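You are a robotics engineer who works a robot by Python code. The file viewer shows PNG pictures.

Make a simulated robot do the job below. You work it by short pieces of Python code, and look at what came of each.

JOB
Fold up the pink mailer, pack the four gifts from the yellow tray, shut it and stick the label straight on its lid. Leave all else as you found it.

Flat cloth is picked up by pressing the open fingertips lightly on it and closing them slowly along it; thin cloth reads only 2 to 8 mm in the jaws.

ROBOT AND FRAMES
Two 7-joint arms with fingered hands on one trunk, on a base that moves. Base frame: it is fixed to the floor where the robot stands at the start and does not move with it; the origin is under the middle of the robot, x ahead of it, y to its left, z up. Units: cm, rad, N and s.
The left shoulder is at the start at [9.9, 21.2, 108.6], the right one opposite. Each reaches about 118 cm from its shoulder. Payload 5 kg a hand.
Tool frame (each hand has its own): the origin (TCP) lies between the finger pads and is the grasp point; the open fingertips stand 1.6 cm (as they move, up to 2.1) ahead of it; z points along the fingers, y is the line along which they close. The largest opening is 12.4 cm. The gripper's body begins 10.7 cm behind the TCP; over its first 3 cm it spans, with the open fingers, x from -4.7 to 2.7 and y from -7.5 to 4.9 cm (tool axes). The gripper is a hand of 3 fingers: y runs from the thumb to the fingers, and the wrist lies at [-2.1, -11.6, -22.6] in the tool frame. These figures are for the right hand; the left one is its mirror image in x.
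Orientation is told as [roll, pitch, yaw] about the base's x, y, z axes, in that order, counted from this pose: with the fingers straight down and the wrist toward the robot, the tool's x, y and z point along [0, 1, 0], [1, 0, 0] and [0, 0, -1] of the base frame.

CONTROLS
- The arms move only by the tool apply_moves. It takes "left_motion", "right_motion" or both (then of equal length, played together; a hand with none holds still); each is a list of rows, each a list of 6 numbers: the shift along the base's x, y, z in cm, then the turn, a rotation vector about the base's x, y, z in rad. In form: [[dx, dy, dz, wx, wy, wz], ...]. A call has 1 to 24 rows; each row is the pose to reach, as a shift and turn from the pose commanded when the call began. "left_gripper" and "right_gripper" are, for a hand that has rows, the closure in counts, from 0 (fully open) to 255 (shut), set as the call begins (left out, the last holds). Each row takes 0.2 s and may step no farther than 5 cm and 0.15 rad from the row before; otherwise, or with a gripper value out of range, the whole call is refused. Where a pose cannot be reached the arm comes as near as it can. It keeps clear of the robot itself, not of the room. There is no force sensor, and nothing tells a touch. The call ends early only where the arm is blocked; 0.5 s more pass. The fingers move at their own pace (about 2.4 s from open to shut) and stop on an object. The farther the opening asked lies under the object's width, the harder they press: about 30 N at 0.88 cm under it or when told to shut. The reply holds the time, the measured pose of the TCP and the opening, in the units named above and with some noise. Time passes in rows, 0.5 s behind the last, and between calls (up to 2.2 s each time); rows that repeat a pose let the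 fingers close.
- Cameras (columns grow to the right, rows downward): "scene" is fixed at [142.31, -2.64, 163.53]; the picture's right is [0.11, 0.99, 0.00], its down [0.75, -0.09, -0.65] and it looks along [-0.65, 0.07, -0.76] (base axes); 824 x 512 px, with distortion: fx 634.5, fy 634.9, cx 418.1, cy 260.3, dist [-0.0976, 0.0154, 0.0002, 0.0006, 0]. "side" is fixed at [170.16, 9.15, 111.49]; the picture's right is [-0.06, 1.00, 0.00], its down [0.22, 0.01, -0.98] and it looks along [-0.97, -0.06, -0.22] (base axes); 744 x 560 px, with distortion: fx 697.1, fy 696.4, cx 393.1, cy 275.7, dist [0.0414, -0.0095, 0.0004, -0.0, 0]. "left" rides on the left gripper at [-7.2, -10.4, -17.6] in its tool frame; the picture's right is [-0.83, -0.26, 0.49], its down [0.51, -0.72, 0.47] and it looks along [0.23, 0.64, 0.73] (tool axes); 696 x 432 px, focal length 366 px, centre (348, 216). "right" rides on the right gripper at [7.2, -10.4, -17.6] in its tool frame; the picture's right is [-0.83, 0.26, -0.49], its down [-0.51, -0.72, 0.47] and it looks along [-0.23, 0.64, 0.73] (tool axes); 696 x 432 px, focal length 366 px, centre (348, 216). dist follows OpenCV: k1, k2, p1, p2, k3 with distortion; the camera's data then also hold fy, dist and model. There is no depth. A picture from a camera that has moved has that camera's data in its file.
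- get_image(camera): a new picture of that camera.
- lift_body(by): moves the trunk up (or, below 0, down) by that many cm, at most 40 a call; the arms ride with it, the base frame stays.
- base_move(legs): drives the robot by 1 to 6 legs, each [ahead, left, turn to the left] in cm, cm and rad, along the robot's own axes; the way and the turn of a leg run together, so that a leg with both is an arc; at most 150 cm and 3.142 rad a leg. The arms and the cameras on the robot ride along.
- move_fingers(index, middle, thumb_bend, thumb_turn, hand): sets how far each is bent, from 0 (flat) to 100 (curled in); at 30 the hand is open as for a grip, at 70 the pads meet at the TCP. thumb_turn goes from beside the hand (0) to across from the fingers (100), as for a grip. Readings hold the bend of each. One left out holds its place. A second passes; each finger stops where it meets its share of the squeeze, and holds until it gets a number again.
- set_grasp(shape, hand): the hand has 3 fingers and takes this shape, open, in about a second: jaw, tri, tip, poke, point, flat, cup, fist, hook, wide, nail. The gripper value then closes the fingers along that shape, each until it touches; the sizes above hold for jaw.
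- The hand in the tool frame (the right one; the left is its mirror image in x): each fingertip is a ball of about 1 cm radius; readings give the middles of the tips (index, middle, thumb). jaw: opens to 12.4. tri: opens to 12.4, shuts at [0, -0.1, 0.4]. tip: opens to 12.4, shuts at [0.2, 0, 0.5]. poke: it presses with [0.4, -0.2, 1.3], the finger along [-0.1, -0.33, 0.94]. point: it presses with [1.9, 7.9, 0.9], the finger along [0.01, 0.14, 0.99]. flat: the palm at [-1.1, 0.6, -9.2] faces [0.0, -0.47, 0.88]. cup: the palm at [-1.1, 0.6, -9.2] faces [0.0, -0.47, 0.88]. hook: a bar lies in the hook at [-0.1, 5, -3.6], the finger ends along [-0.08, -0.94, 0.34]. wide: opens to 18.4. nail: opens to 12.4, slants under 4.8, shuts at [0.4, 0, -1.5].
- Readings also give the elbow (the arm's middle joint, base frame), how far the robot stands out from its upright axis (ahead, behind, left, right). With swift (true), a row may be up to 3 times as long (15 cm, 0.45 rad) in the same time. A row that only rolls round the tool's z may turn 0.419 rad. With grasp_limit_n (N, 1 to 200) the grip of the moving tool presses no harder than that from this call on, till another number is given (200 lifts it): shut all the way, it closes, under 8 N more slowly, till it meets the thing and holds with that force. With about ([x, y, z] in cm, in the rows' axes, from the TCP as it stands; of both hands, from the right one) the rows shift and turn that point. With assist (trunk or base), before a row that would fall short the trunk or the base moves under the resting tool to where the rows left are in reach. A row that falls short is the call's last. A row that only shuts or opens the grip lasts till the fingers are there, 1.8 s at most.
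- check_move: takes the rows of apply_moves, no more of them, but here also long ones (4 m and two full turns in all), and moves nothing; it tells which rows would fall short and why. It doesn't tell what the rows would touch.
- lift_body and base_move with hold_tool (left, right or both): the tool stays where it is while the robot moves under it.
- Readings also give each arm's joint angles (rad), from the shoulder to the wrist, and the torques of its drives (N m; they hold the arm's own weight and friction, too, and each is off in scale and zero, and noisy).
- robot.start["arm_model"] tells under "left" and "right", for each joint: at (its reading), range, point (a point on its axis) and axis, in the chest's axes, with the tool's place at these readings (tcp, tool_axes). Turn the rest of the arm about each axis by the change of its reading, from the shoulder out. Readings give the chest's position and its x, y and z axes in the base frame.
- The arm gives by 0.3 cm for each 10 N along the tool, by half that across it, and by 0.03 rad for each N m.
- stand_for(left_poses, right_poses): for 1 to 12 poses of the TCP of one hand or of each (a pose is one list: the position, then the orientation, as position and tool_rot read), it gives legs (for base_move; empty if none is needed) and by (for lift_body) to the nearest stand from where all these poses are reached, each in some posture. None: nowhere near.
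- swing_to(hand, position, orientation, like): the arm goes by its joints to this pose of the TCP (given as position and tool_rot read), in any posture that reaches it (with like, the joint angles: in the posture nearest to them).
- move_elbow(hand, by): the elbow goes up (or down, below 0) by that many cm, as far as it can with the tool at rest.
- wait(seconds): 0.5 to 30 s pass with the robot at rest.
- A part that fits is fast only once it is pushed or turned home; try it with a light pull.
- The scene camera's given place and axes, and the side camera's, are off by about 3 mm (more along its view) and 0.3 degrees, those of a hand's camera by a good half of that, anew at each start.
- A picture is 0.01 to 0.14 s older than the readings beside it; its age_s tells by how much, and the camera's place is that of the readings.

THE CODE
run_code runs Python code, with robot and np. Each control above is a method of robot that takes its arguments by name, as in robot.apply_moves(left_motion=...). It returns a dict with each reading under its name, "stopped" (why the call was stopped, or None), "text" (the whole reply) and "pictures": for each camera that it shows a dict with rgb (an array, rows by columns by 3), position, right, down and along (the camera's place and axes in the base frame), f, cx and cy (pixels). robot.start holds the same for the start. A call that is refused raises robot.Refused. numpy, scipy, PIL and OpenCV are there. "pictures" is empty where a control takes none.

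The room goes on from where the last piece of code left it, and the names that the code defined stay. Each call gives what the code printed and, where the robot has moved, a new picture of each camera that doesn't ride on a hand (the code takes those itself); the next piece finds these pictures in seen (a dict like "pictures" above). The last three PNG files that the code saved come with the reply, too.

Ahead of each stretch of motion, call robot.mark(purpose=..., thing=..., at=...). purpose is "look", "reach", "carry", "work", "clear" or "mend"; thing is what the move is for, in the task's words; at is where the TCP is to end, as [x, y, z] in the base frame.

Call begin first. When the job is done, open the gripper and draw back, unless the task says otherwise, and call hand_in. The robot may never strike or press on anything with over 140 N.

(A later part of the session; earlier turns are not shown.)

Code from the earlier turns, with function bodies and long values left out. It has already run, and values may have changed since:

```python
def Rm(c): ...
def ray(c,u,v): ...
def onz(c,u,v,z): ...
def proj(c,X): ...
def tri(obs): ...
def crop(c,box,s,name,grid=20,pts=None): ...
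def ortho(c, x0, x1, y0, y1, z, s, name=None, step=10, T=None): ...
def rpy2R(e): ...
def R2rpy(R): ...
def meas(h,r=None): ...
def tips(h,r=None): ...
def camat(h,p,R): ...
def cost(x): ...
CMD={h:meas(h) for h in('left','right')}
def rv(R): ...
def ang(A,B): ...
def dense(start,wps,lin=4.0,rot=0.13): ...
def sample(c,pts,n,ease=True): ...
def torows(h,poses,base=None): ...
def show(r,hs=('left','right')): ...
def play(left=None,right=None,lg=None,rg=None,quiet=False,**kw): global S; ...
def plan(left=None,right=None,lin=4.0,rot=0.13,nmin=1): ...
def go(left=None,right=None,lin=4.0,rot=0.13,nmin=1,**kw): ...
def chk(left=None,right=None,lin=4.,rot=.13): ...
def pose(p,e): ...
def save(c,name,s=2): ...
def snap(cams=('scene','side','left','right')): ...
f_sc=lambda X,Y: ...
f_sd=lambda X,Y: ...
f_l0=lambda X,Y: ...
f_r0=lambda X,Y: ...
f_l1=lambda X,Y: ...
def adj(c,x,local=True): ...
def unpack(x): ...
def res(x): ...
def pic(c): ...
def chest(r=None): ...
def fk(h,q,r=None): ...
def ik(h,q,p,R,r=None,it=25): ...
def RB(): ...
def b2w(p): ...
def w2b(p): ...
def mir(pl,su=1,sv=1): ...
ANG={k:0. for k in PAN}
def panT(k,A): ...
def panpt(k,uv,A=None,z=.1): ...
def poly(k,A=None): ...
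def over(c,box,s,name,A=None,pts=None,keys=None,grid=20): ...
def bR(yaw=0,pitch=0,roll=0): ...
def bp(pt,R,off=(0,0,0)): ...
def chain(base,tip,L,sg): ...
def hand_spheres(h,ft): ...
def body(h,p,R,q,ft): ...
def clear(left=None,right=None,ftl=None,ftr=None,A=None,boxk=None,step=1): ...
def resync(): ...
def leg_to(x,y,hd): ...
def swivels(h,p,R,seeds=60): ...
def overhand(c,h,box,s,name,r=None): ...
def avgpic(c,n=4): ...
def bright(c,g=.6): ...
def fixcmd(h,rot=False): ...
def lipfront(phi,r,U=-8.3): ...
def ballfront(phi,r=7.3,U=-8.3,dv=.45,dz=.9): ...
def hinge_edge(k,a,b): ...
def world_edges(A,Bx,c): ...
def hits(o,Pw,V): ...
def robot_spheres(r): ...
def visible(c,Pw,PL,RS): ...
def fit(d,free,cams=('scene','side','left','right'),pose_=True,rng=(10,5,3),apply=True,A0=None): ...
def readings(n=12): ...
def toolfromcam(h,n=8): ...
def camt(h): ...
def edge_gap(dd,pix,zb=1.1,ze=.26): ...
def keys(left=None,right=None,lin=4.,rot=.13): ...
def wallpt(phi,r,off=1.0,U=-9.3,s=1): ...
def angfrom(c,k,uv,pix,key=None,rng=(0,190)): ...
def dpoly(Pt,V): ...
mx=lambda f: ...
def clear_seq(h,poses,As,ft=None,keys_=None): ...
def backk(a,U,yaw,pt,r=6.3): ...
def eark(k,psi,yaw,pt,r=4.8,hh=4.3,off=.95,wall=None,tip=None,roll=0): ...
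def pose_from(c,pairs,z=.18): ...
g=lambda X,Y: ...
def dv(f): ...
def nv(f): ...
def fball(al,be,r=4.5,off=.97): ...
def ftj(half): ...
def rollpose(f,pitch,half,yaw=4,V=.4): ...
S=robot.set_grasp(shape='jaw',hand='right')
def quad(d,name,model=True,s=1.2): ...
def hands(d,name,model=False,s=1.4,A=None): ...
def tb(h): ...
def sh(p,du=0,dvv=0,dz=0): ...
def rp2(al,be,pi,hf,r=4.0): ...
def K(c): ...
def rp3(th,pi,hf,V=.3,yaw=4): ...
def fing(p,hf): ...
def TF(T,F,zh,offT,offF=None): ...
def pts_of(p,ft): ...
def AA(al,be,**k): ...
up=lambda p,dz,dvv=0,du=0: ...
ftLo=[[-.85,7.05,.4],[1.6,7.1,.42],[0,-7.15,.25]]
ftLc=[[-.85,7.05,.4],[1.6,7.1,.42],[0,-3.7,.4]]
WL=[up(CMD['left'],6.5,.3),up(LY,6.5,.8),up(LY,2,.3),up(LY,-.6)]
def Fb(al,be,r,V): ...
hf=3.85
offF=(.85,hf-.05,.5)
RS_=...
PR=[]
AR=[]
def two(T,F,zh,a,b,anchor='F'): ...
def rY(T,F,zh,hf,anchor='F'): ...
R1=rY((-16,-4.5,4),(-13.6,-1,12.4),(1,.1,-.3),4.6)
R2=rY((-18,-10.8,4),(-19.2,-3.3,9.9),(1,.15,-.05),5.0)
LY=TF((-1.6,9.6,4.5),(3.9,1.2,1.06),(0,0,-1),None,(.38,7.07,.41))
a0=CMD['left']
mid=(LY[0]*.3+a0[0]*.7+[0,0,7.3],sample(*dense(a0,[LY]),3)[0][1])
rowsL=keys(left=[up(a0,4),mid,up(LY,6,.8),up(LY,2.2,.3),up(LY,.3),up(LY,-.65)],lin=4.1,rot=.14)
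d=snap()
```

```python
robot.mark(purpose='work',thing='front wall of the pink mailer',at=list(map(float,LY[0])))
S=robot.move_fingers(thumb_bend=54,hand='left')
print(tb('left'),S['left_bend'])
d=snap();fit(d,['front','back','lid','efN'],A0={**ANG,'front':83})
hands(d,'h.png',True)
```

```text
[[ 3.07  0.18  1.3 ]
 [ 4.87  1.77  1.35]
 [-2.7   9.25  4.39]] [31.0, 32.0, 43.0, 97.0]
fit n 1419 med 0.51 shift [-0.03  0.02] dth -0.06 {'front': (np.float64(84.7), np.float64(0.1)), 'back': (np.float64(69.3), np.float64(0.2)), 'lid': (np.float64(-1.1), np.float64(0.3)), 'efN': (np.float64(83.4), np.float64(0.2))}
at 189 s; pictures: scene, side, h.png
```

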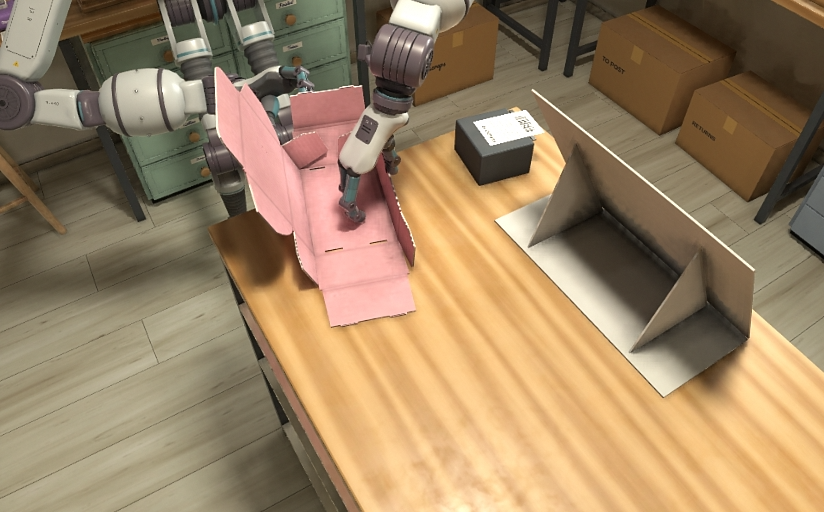

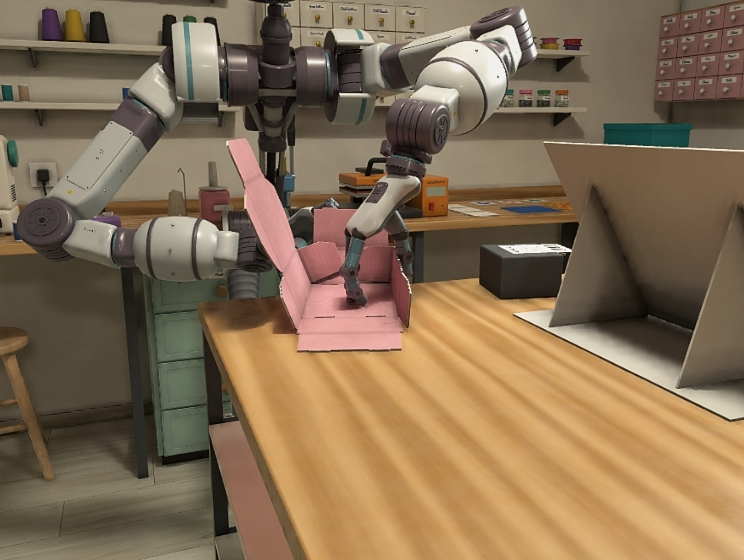

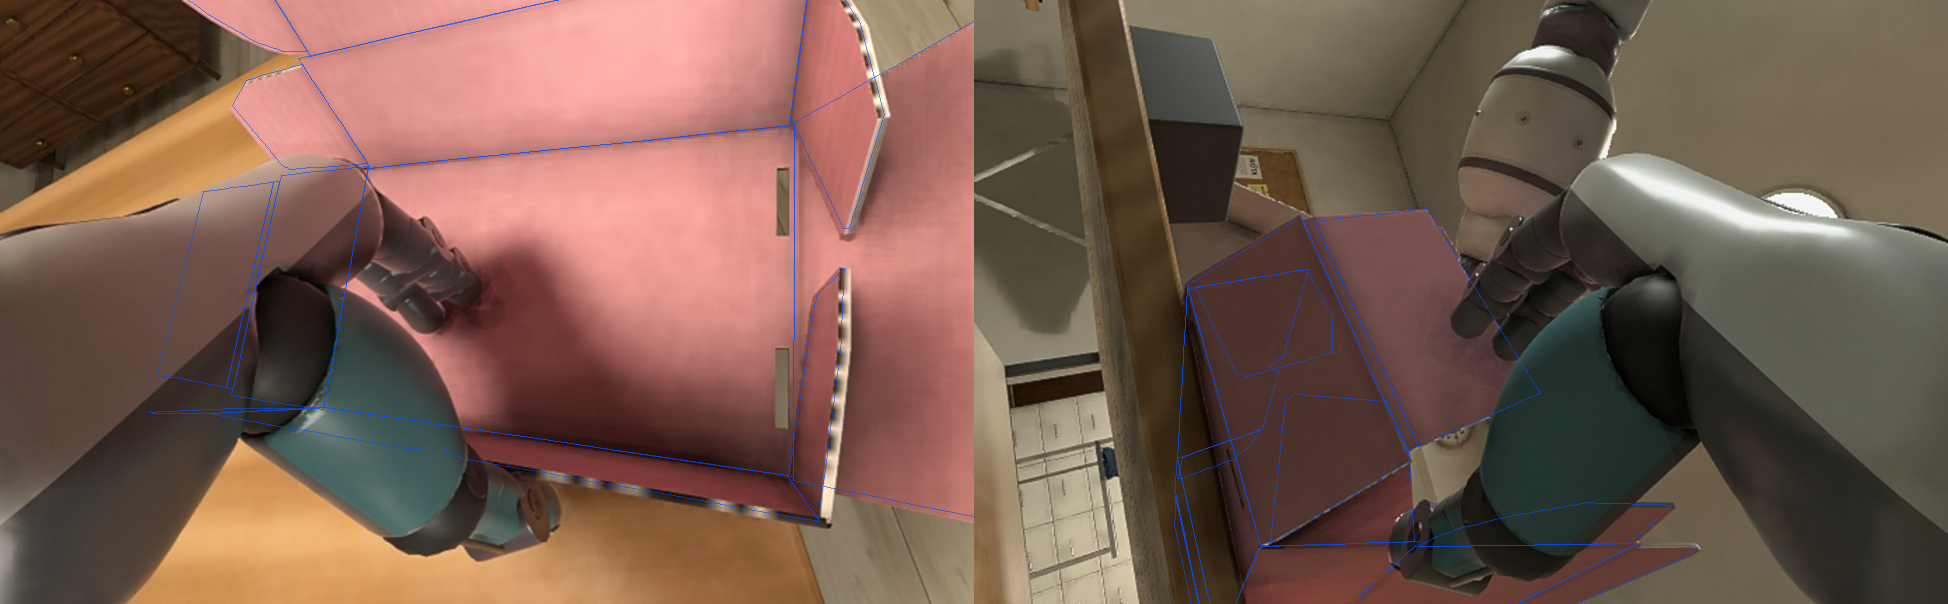

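```python
hf=5.05
RS_=[(50,35,4.4,-3.2,(-17.5,-10.9,3.8),(1,.15,-.05)),(62,48,4.2,-3.2,(-14.3,-11.1,4.5),(1,.15,-.12)),(72,59,4.0,-3.2,(-11.3,-11.0,4.7),(1,.15,-.2)),(78,66,3.9,-3.2,(-9.6,-10.7,4.6),(1,.15,-.25))]
PR=[];AR=[]
for al,be,r_,V,T,zh in RS_:
    p=sh(rY(T,Fb(al,be,r_,V),zh,hf),.15,-.2,-.05);PR.append(p);AR.append(AA(al,be,back=69.3,lid=-1,ebN=80,efN=85));print(al,be,pts_of(p,ftj(hf)).tolist())
clear_seq('right',PR,AR,ftj(hf))
robot.mark(purpose='work',thing='near side wall of the pink mailer',at=list(map(float,PR[-1][0])))
play(**keys(right=PR,lin=2.2,rot=.1))
print(tb('right'),tb('left'))
d=snap();fit(d,['front','back','lid','efN','ebN','outN','brN','inN'],A0={**ANG,'outN':78,'brN':33,'inN':33,'ebN':84,'efN':87})
hands(d,'h.png',True)
```

```text
50 35 [[-17.8, -3.4, 10.64], [-17.48, -5.16, 12.31], [-17.36, -10.95, 3.89]]
62 48 [[-14.44, -3.4, 11.54], [-14.0, -5.15, 13.2], [-14.16, -10.94, 4.77]]
72 59 [[-11.71, -3.4, 11.42], [-11.12, -5.09, 13.09], [-11.16, -11.05, 4.78]]
78 66 [[-10.16, -3.4, 11.01], [-9.49, -5.05, 12.69], [-9.43, -11.06, 4.41]]
{'front': 86, 'back': 69.3, 'lid': -1, 'efN': 85, 'ebN': 80, 'outN': 50, 'brN': 17.5, 'inN': 17.5} [ 0.9  0.7 -1.3  2.2 -1.5 -1.   1. ]  {'inN': '-0.6 middle29'}
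{'front': 86, 'back': 69.3, 'lid': -1, 'efN': 85, 'ebN': 80, 'outN': 62, 'brN': 24.0, 'inN': 24.0} [ 0.9  0.7 -1.2  2.2 -1.4 -0.9  1. ]  {'inN': '-0.2 index14'}
{'front': 86, 'back': 69.3, 'lid': -1, 'efN': 85, 'ebN': 80, 'outN': 72, 'brN': 29.5, 'inN': 29.5} [ 0.9  0.8 -1.2  2.1 -1.3 -0.8  1.1]  {'back': '0.8 thumb44', 'ebN': '0.8 thumb44', 'inN': '-0.2 index14'}
{'front': 86, 'back': 69.3, 'lid': -1, 'efN': 85, 'ebN': 80, 'outN': 78, 'brN': 33.0, 'inN': 33.0} [ 1.   0.8 -1.2  2.1 -1.3 -0.8  1.1]  {'back': '0.9 thumb44', 'ebN': '1.4 thumb42', 'inN': '-0.2 index14'}
right [ 47.83 -13.65  90.28] [-1.35 -0.8   1.78] err [-0.02  0.14  0.07] 0.006 w 8.16 [44.0, 44.0, 44.0, 99.0] elb [26.04, -74.85, 90.44]
[[-10.24  -3.36  11.2 ]
 [ -9.53  -4.86  12.74]
 [ -9.37 -10.88   4.47]] [[ 3.11  0.17  1.21]
 [ 4.96  1.76  1.3 ]
 [-2.68  9.02  4.38]]
fit n 1249 med 0.54 shift [-0.09 -0.02] dth -0.12 {'front': (np.float64(83.9), np.float64(0.2)), 'back': (np.float64(66.6), np.float64(0.2)), 'lid': (np.float64(-0.2), np.float64(0.3)), 'efN': (np.float64(95.0), np.float64(4.7)), 'ebN': (np.float64(91.3), np.float64(1.1)), 'outN': (np.float64(82.2), np.float64(0.4)), 'brN': (np.float64(68.2), np.float64(2.2)), 'inN': (np.float64(-18.7), np.float64(2.1))}
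at 191 s; pictures: scene, side, h.png
```

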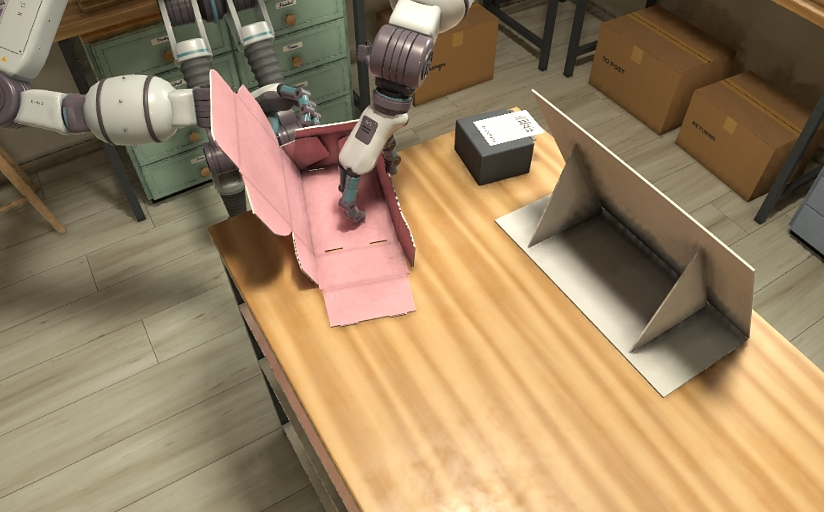

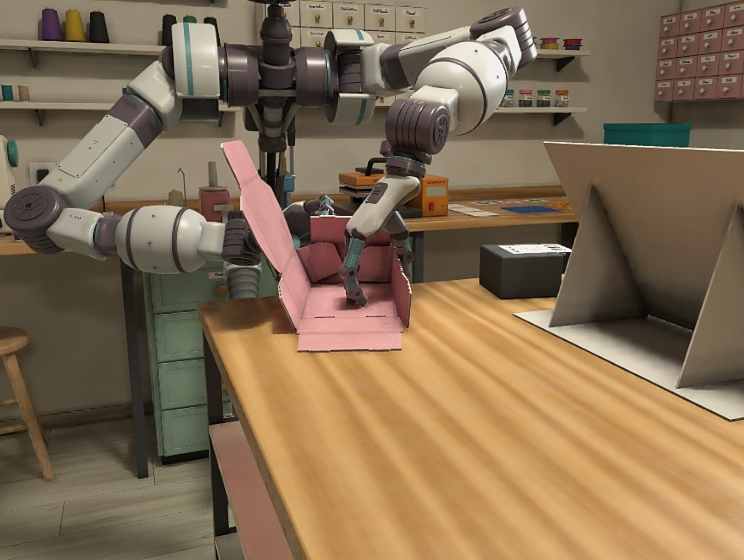

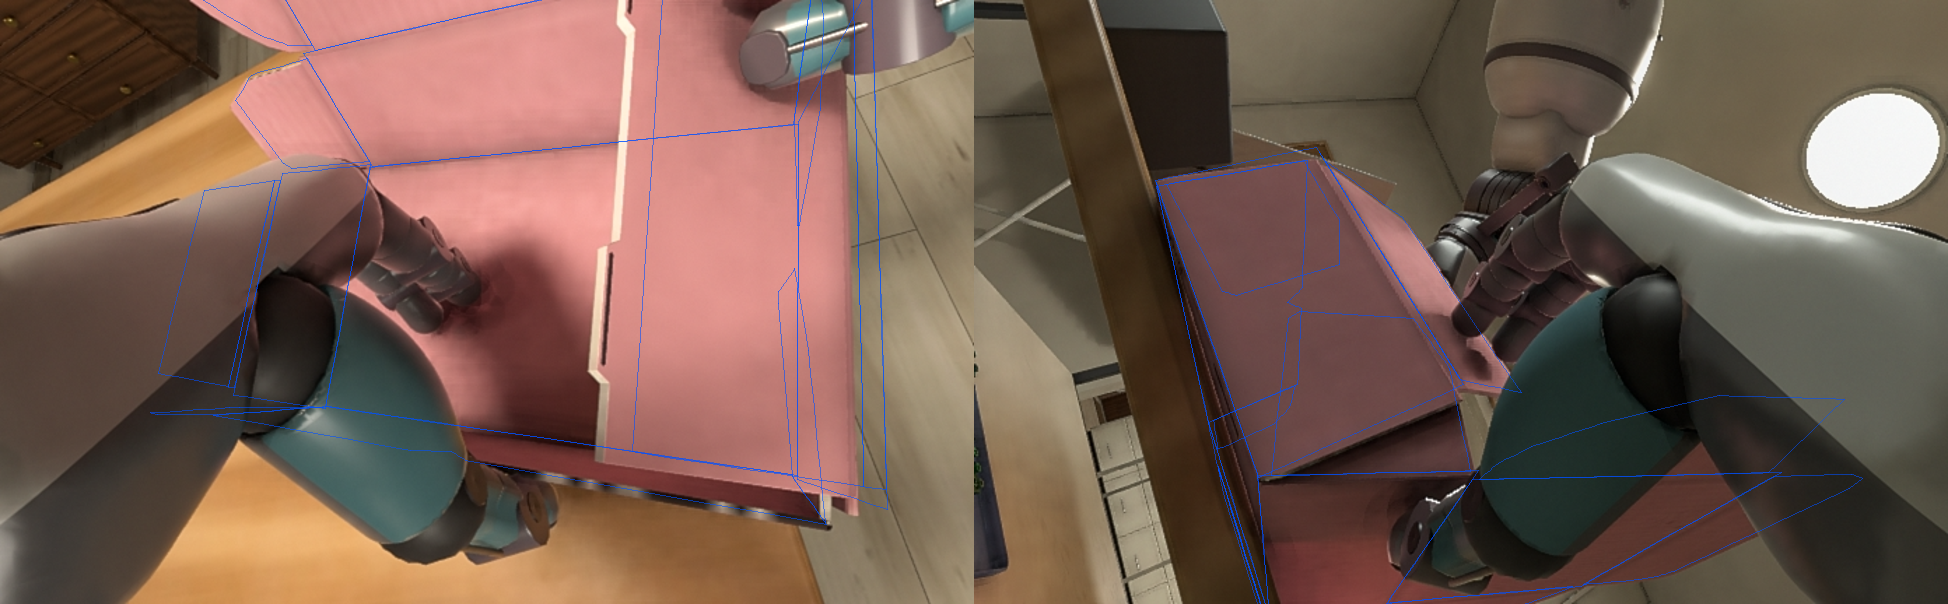

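```python
fit(d,['outN','inN'],A0={**ANG,'outN':89,'brN':20,'inN':20,'ebN':90,'efN':90},pose_=False)
robot.mark(purpose='work',thing='back wall of the pink mailer',at=list(map(float,PR[-1][0])))
S=robot.move_fingers(thumb_bend=63,hand='right')
print(tb('right'),S['right_bend'],S['right_fingertips'])
d=snap();fit(d,['front','back','lid','outN','inN'],A0={**ANG,'back':83,'lid':0})
hands(d,'h.png',True)
crop(d['side'],(270,180,440,340),6,'s.png')
```

```text
fit n 1268 med 0.50 shift [-0. -0.] dth 0.00 {'outN': (np.float64(89.3), np.float64(0.2)), 'inN': (np.float64(21.8), np.float64(0.5))}
[[-10.08  -3.5   11.03]
 [ -9.44  -5.08  12.7 ]
 [-10.02  -7.82   7.22]] [44.0, 44.0, 68.0, 100.0] [[0.86, 4.98, 0.52], [-1.53, 5.02, 0.49], [0.55, -0.76, 0.11]]
fit n 1158 med 0.54 shift [-0.17  0.3 ] dth -1.16 {'front': (np.float64(85.6), np.float64(0.1)), 'back': (np.float64(90.2), np.float64(0.2)), 'lid': (np.float64(-7.1), np.float64(0.4)), 'outN': (np.float64(87.6), np.float64(0.2)), 'inN': (np.float64(28.6), np.float64(0.3))}
at 192 s; pictures: scene, side, h.png, s.png
```

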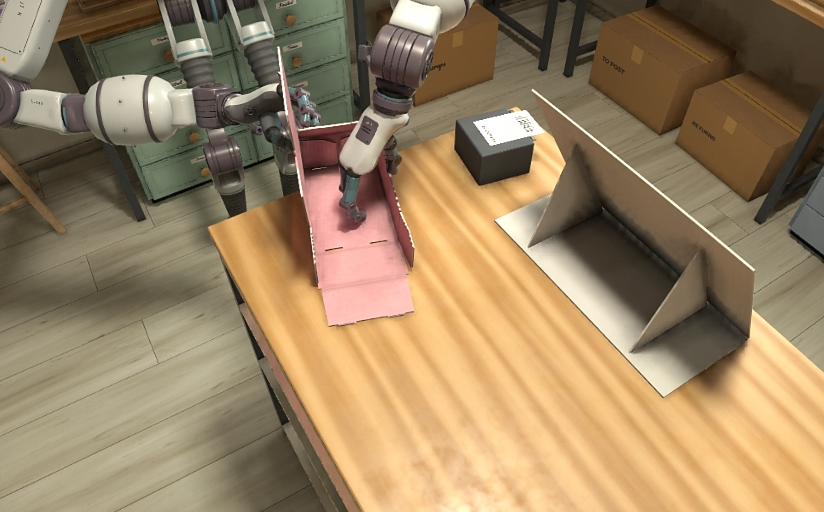

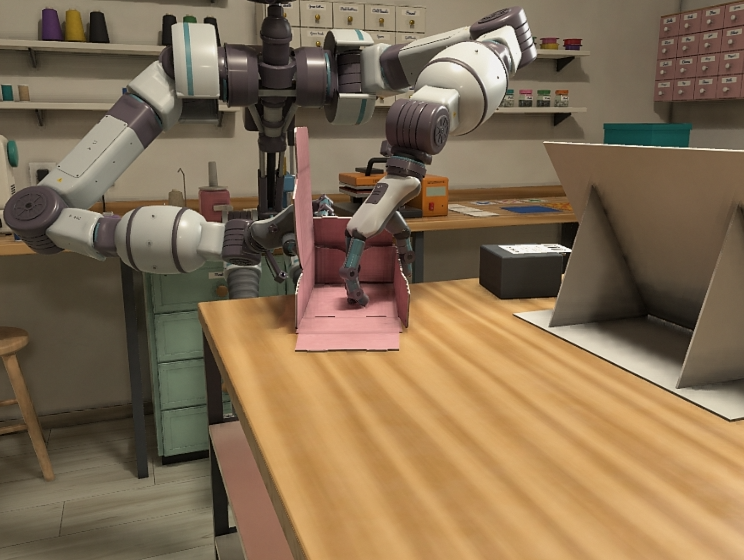

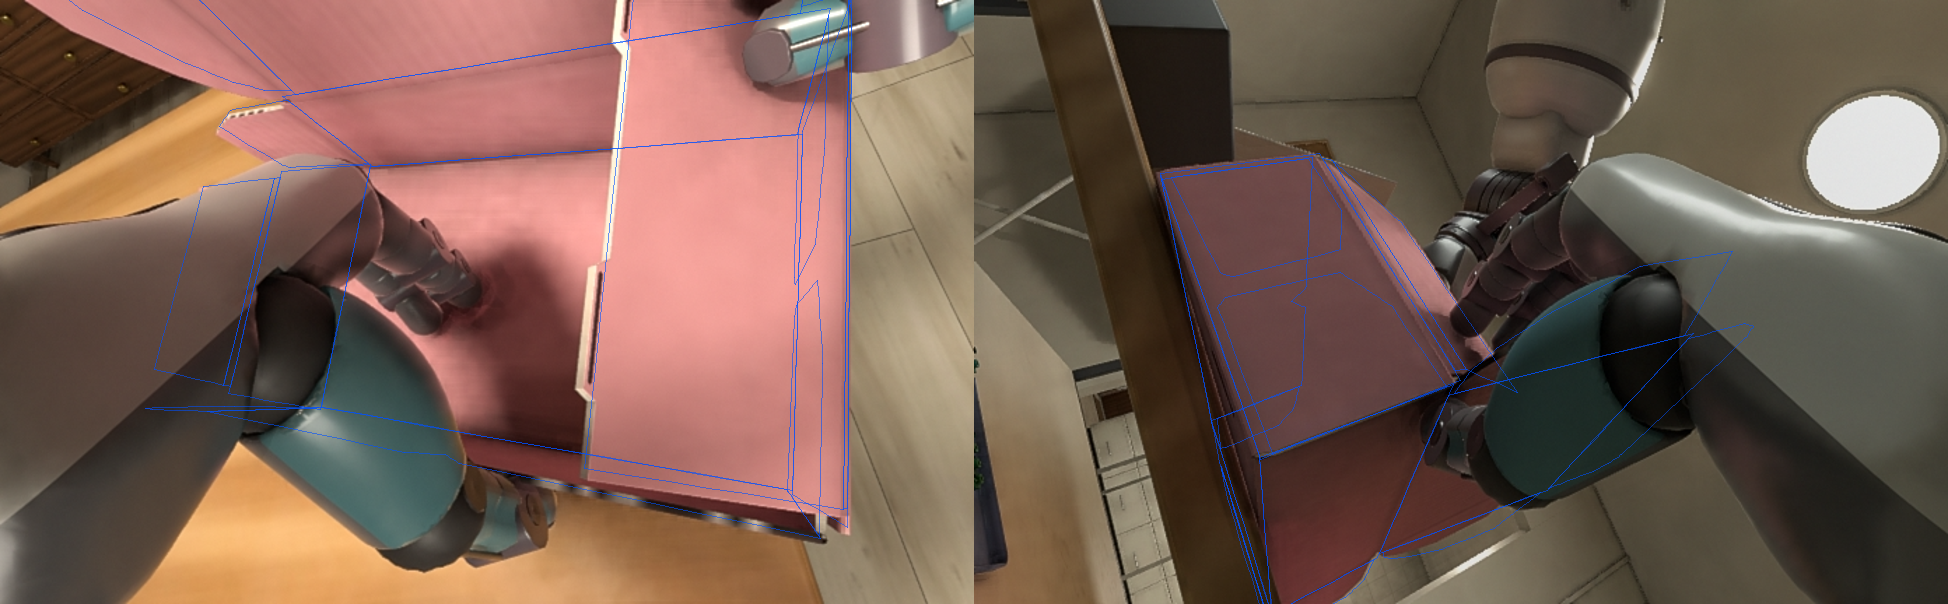

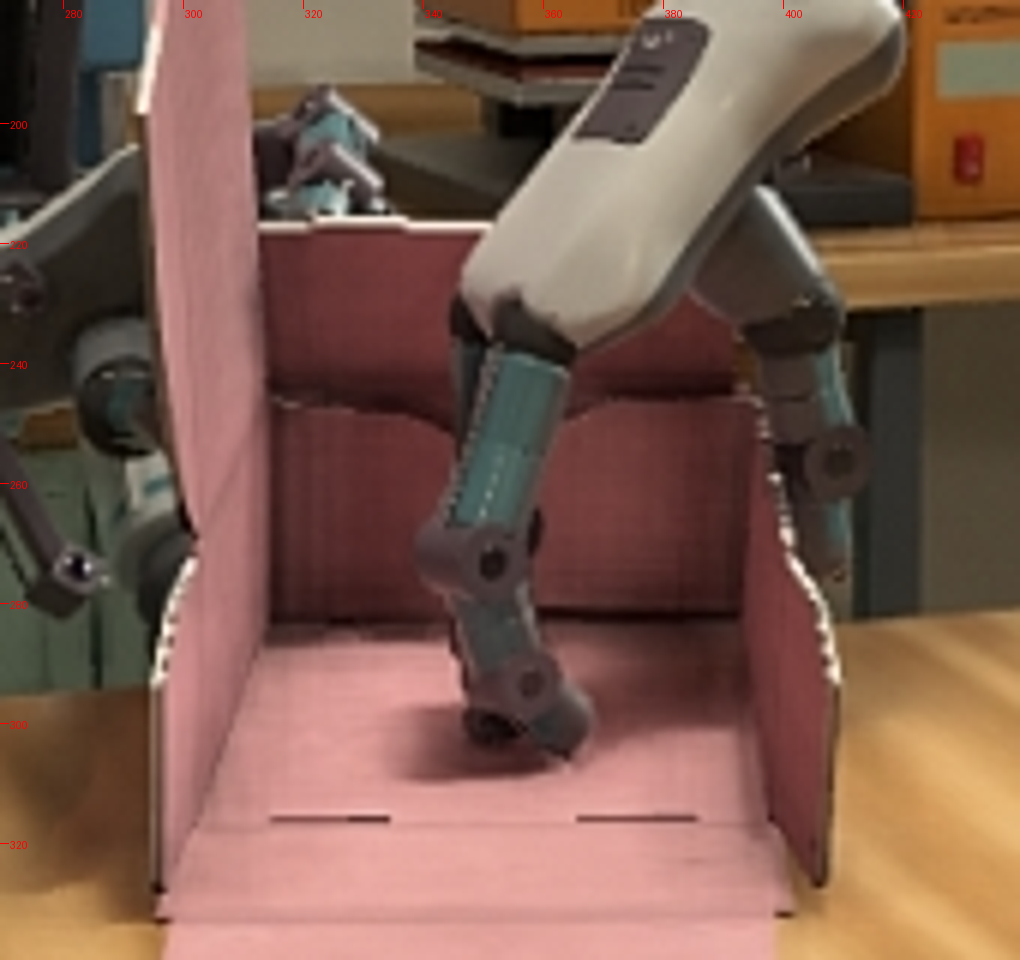

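```python
ANG['lid']=0;print(tb('right'))
ftR=[list(t) for t in S['right_fingertips']]
pm=meas('right');off=CMD['right'][0]-pm[0];print('cmd-meas',off, (pm[1].T@RB()@[1,0,0]),RB().T@pm[1][:,2])
T0=tb('right')[2];F0=tb('right')[0]
PR=[];AR=[]
for al,be,r_,dV,Tz,zh in [(90,62,3.25,.0,6.9,(1,.15,-.3)),(90.5,80,3.2,.15,6.5,(1,.15,-.38)),(91,100,3.15,.4,6.1,(1,.15,-.48))]:
    p=two((T0[0]+.1,T0[1]-.3,Tz),Fb(al,be,r_,F0[1]+dV),zh,ftR[0],ftR[2]);print(pts_of(p,ftR).tolist());PR.append(p);AR.append(AA(90,be,back=87.5))
clear_seq('right',PR,AR,ftR)
```

```text
[[-9.83 -3.99 11.03]
 [-9.16 -5.57 12.7 ]
 [-9.69 -8.31  7.22]]
cmd-meas [ 0.01  0.1  -0.04] [-0.29 -0.08  0.95] [ 0.95  0.26 -0.15]
[[-8.83, -3.99, 10.49], [-8.12, -5.53, 12.17], [-9.57, -8.5, 6.98]]
[[-8.1, -3.84, 9.53], [-7.27, -5.29, 11.24], [-9.57, -8.54, 6.54]]
[[-7.68, -3.59, 8.32], [-6.69, -4.85, 10.09], [-9.57, -8.57, 6.12]]
{'front': 86, 'back': 87.5, 'lid': 0, 'efN': 90, 'ebN': 90, 'outN': 90, 'brN': 31.0, 'inN': 31.0} [ 1.   0.7 -1.2  2.2 -1.  -0.9  0.9]  {'back': '-0.2 thumb44', 'lid': '-0.1 thumb44', 'ebN': '0.4 thumb42', 'outN': '0.6 thumb42', 'brN': '1.1 thumb42', 'inN': '-0.0 index14', 'dustN': '-0.2 middle16'}
{'front': 86, 'back': 87.5, 'lid': 0, 'efN': 90, 'ebN': 90, 'outN': 90, 'brN': 40.0, 'inN': 40.0} [ 1.   0.7 -1.2  2.2 -0.8 -1.   0.7]  {'back': '-0.1 thumb44', 'lid': '0.3 thumb44', 'ebN': '0.3 thumb42', 'outN': '0.5 thumb42', 'brN': '1.1 thumb42', 'inN': '-0.1 index14', 'dustN': '-0.6 palm45'}
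{'front': 86, 'back': 87.5, 'lid': 0, 'efN': 90, 'ebN': 90, 'outN': 90, 'brN': 50.0, 'inN': 50.0} [ 1.1  0.7 -1.2  2.2 -0.5 -1.1  0.5]  {'back': '-0.1 thumb44', 'lid': '0.5 thumb43', 'ebN': '0.3 thumb42', 'outN': '0.5 thumb42', 'brN': '1.1 thumb41', 'inN': '-0.1 index14', 'dustN': '-0.8 palm45'}
at 192 s; pictures: none, as the robot has not moved
```

```python
PR=[];AR=[]
for al,be,r_,dV,Tz,zh in [(90,62,3.25,.0,6.9,(1,.2,-.2)),(90.5,80,3.2,.15,6.5,(1,.2,-.25)),(91,100,3.15,.4,6.1,(1,.2,-.33))]:
    p=two((T0[0]+.1,T0[1]-.3,Tz),Fb(al,be,r_,F0[1]+dV),zh,ftR[0],ftR[2]);print(pts_of(p,ftR).tolist());PR.append(p);AR.append(AA(90,be,back=87.5))
clear_seq('right',PR,AR,ftR)
robot.mark(purpose='work',thing='near side wall of the pink mailer',at=list(map(float,PR[-1][0])))
play(**keys(right=PR,lin=1.2,rot=.1))
print(tb('right'),tb('left'))
d=snap();fit(d,['front','back','outN','inN'],A0={**ANG,'back':88,'outN':90,'brN':50,'inN':45,'ebN':90,'efN':90})
hands(d,'h.png',True)
crop(d['side'],(270,180,440,340),6,'s.png')
```

```text
[[-8.83, -3.99, 10.49], [-8.21, -5.54, 12.2], [-9.57, -8.5, 6.98]]
[[-8.1, -3.84, 9.53], [-7.42, -5.29, 11.3], [-9.57, -8.54, 6.54]]
[[-7.68, -3.59, 8.32], [-6.87, -4.83, 10.19], [-9.57, -8.57, 6.12]]
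{'front': 86, 'back': 87.5, 'lid': 0, 'efN': 90, 'ebN': 90, 'outN': 90, 'brN': 31.0, 'inN': 31.0} [ 1.   0.7 -1.2  2.2 -1.1 -0.9  0.9]  {'back': '-0.2 thumb44', 'lid': '-0.1 thumb44', 'ebN': '0.3 thumb42', 'outN': '0.5 thumb42', 'brN': '1.0 thumb42', 'inN': '-0.0 index14', 'dustN': '0.1 middle16'}
{'front': 86, 'back': 87.5, 'lid': 0, 'efN': 90, 'ebN': 90, 'outN': 90, 'brN': 40.0, 'inN': 40.0} [ 1.   0.7 -1.2  2.2 -0.8 -1.   0.6]  {'back': '-0.1 thumb44', 'lid': '0.3 thumb44', 'ebN': '0.2 thumb42', 'outN': '0.4 thumb42', 'brN': '1.1 thumb42', 'inN': '-0.1 index14', 'dustN': '-0.2 palm45'}
{'front': 86, 'back': 87.5, 'lid': 0, 'efN': 90, 'ebN': 90, 'outN': 90, 'brN': 50.0, 'inN': 50.0} [ 1.1  0.7 -1.2  2.2 -0.6 -1.1  0.4]  {'back': '-0.1 thumb44', 'lid': '0.5 thumb43', 'ebN': '0.2 thumb42', 'outN': '0.4 thumb42', 'brN': '0.9 index8', 'inN': '-0.1 index14', 'dustN': '-0.1 palm45'}
right [ 47.88 -13.74  89.43] [-1.07 -0.49  1.36] err [-0.39  0.15  0.39] 0.029 w 4.07 [44.0, 44.0, 73.0, 100.0] elb [28.93, -69.01, 89.9]
[[-8.1  -3.49  8.89]
 [-7.36 -4.65 10.67]
 [-9.92 -8.16  6.8 ]] [[ 3.08  0.45  1.05]
 [ 5.2   1.93  1.26]
 [-2.55  8.93  4.43]]
fit n 1243 med 0.58 shift [-0.05  0.22] dth -0.33 {'front': (np.float64(87.9), np.float64(0.2)), 'back': (np.float64(90.8), np.float64(0.1)), 'outN': (np.float64(91.0), np.float64(0.2)), 'inN': (np.float64(39.3), np.float64(0.5))}
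at 194 s; pictures: scene, side, h.png, s.png
```

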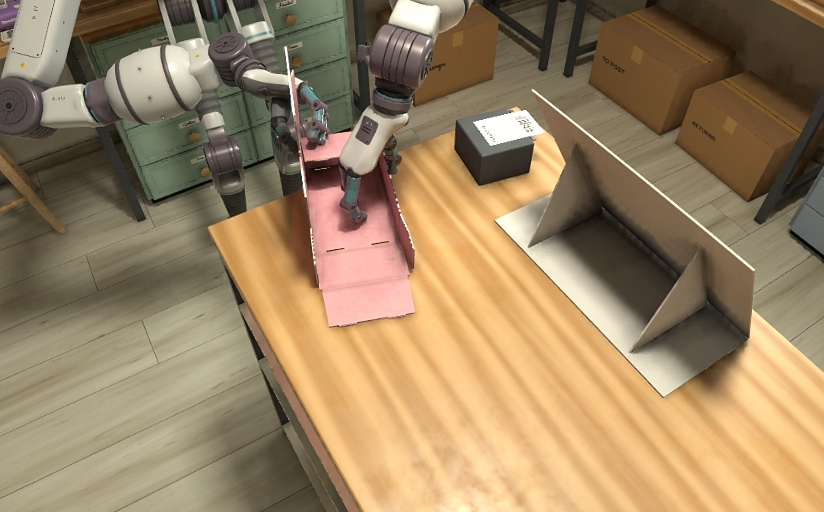

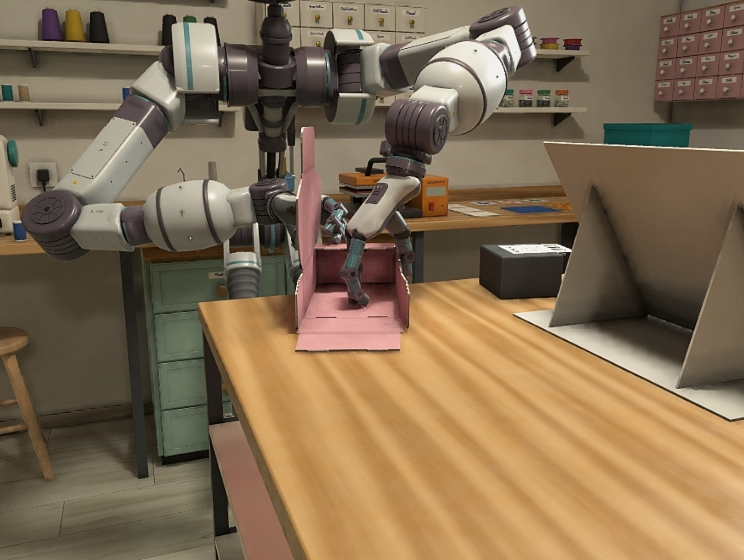

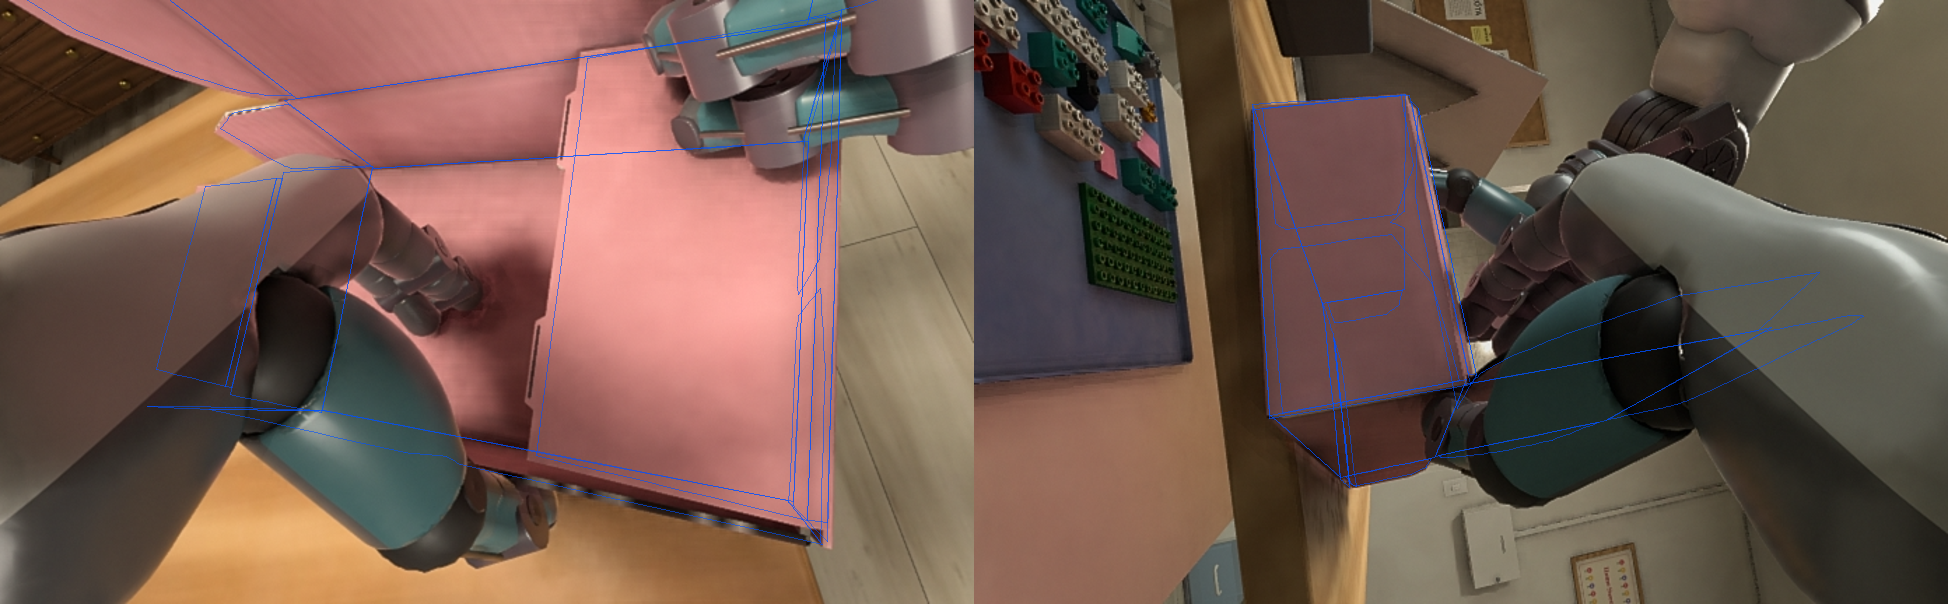

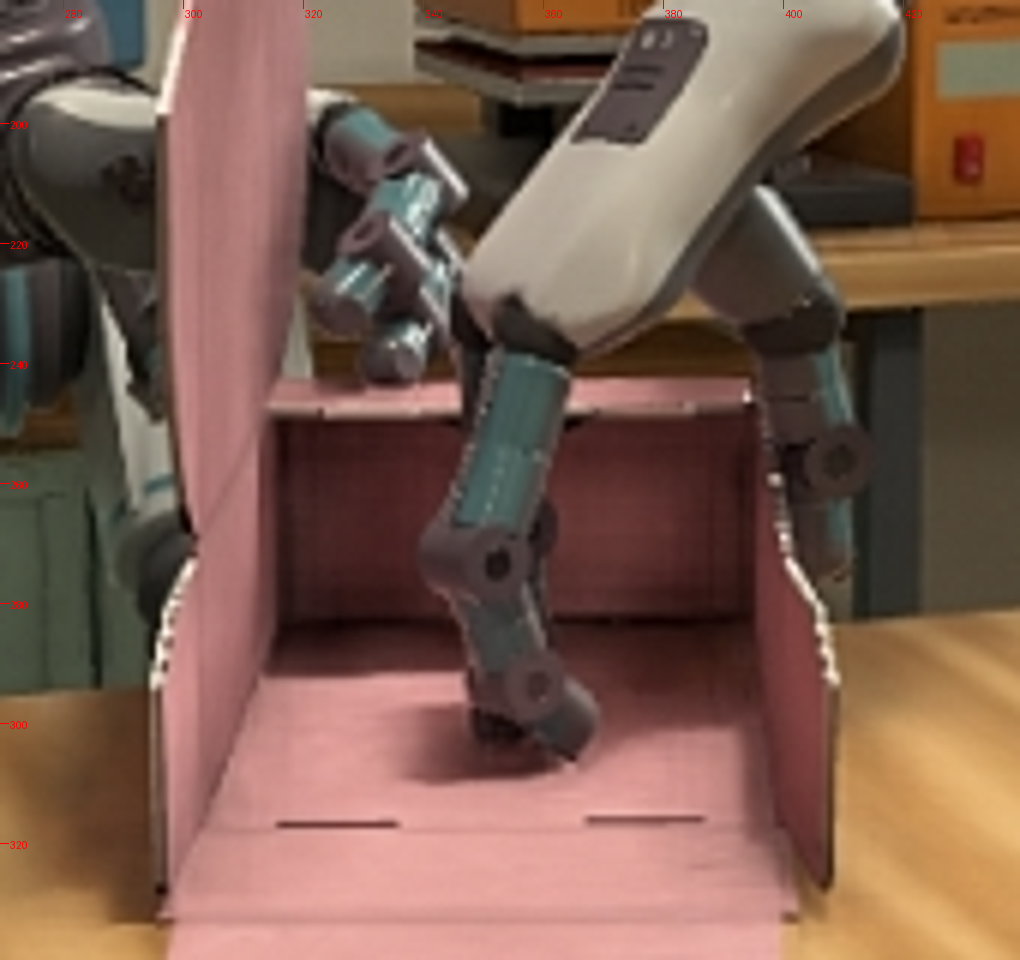

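```python
print(tb('right'),pts_of(CMD['right'],S['right_fingertips']))
F0=tb('right')[0]
hf=3.8
KS=[((-10.6,-10.3,5.3),(-7.65,F0[1]-.05,7.85),(1,.15,-.38)),
    ((-12.3,-8.9,4.3),(-7.6,F0[1]-.2,7.75),(1,.05,-.55)),
    ((-13.2,-6.9,3.7),(-7.55,F0[1]-.4,7.65),(1,.0,-.8)),
    ((-13.0,-5.1,3.3),(-7.5,F0[1]-.5,7.6),(1,0,-1))]
PS=[rY(T,F,zh,hf) for T,F,zh in KS]
for p in PS: print(pts_of(p,ftj(hf)).tolist(), (RB().T@p[1]).round(2).T.tolist())
clear_seq('right',PS,[AA(90,103,back=b) for b in(84,80,80,80)],ftj(hf))
clear(**keys(right=PS),ftr=ftj(hf));chk(right=PS)
```

```text
[[-8.03 -3.76  8.89]
 [-7.28 -4.91 10.67]
 [-9.82 -8.43  6.8 ]] [[-7.57 -3.95  8.42]
 [-6.79 -5.09 10.19]
 [-9.47 -8.62  6.42]]
[[-7.65, -3.81, 7.85], [-6.86, -5.21, 9.7], [-10.63, -10.37, 5.27]] [[-0.33, 0.57, -0.75], [0.42, 0.8, 0.43], [0.85, -0.17, -0.5]]
[[-7.6, -3.96, 7.75], [-6.92, -5.93, 9.04], [-12.3, -8.9, 4.3]] [[-0.28, 0.81, -0.52], [0.64, 0.56, 0.52], [0.71, -0.18, -0.67]]
[[-7.55, -4.16, 7.65], [-7.18, -6.51, 8.24], [-13.38, -6.98, 3.58]] [[-0.15, 0.96, -0.24], [0.77, 0.27, 0.57], [0.61, -0.09, -0.78]]
[[-7.5, -4.26, 7.6], [-7.52, -6.71, 7.65], [-13.48, -5.17, 2.92]] [[0.0, 1.0, -0.02], [0.78, 0.01, 0.63], [0.63, -0.01, -0.78]]
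{'front': 86, 'back': 84, 'lid': 0, 'efN': 90, 'ebN': 90, 'outN': 90, 'brN': 51.5, 'inN': 51.5} [ 1.1  0.6 -1.2  2.2 -0.6 -1.3  0.4]  {'back': '1.4 thumb43', 'ebN': '1.4 thumb43', 'brN': '1.0 index7', 'inN': '-0.3 index14'}
{'front': 86, 'back': 80, 'lid': 0, 'efN': 90, 'ebN': 90, 'outN': 90, 'brN': 51.5, 'inN': 51.5} [ 1.   0.4 -1.1  2.2 -0.6 -1.5  0.6]  {'back': '0.2 thumb44', 'ebN': '0.2 thumb44', 'outN': '0.6 thumb44', 'inN': '-0.4 index14'}
{'front': 86, 'back': 80, 'lid': 0, 'efN': 90, 'ebN': 90, 'outN': 90, 'brN': 51.5, 'inN': 51.5} [ 0.9  0.3 -1.   2.2 -0.6 -1.6  0.8]  {'back': '1.3 thumb44', 'lid': '1.3 middle29', 'ebN': '1.0 thumb44', 'outN': '0.8 thumb44', 'inN': '-0.5 index14'}
{'front': 86, 'back': 80, 'lid': 0, 'efN': 90, 'ebN': 90, 'outN': 90, 'brN': 51.5, 'inN': 51.5} [ 0.9  0.3 -0.9  2.1 -0.8 -1.6  1. ]  {'back': '1.0 middle29', 'lid': '1.0 middle29', 'ebN': '1.1 thumb44', 'outN': '0.9 thumb44', 'inN': '-0.6 index14', 'dustN': '1.2 palm46'}
right q [ 0.86  0.27 -0.95  2.13 -0.77 -1.57  1.03] elbow [ 19.33 -54.6   79.29]
{'r:table': (6.0, 'thumb', 10), 'L-R': (8.2, 'palm', 'middle', 2)}
9 rows: every row is in reach
right fingertips at the last pose, as now bent (base frame): [[50.4, -9.3, 90.5], [50.6, -11.7, 90.5], [45.8, -10.1, 87.4]]
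at 194 s; pictures: scene, side
```

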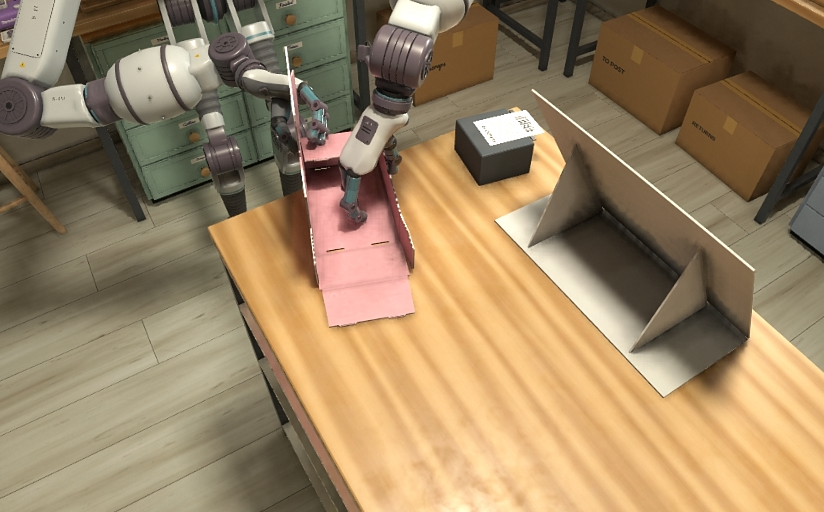

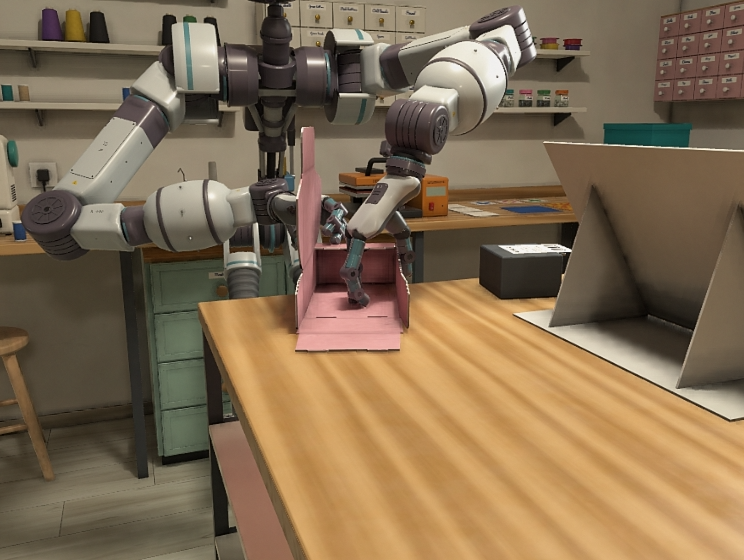

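```python
robot.mark(purpose='work',thing='near side wall of the pink mailer',at=list(map(float,PS[-1][0])))
ftR=[list(t) for t in S['right_fingertips']]
p1=two((-9.5,-8.9,5.9),(-7.6,-3.9,7.75),(1,.2,-.38),ftR[0],ftR[2])
play(**keys(right=[p1]))
S=robot.move_fingers(thumb_bend=57,hand='right')
print(tb('right'),S['right_bend'],S['right_fingertips'])
d=snap();fit(d,['front','back','lid','outN','inN'],A0={**ANG,'back':82,'outN':90,'brN':52,'inN':50})
hands(d,'h.png',True)
crop(d['side'],(270,180,440,340),6,'s.png')
```

```text
right [ 47.72 -13.81  89.11] [-1.06 -0.45  1.38] err [-0.6   0.12  0.52] 0.029 w 4.06 [44.0, 44.0, 73.0, 100.0] elb [29.77, -69.97, 90.62]
[[ -8.19  -3.54   8.26]
 [ -7.26  -4.58  10.12]
 [-10.42 -10.91   5.15]] [45.0, 44.0, 50.0, 99.0] [[0.79, 4.88, 0.46], [-1.53, 5.02, 0.49], [0.38, -3.4, 0.15]]
fit n 1123 med 0.66 shift [-0.07  0.01] dth 0.35 {'front': (np.float64(88.4), np.float64(0.2)), 'back': (np.float64(88.8), np.float64(0.1)), 'lid': (np.float64(-12.0), np.float64(0.5)), 'outN': (np.float64(92.5), np.float64(0.3)), 'inN': (np.float64(46.7), np.float64(0.4))}
at 196 s; pictures: scene, side, h.png, s.png
```

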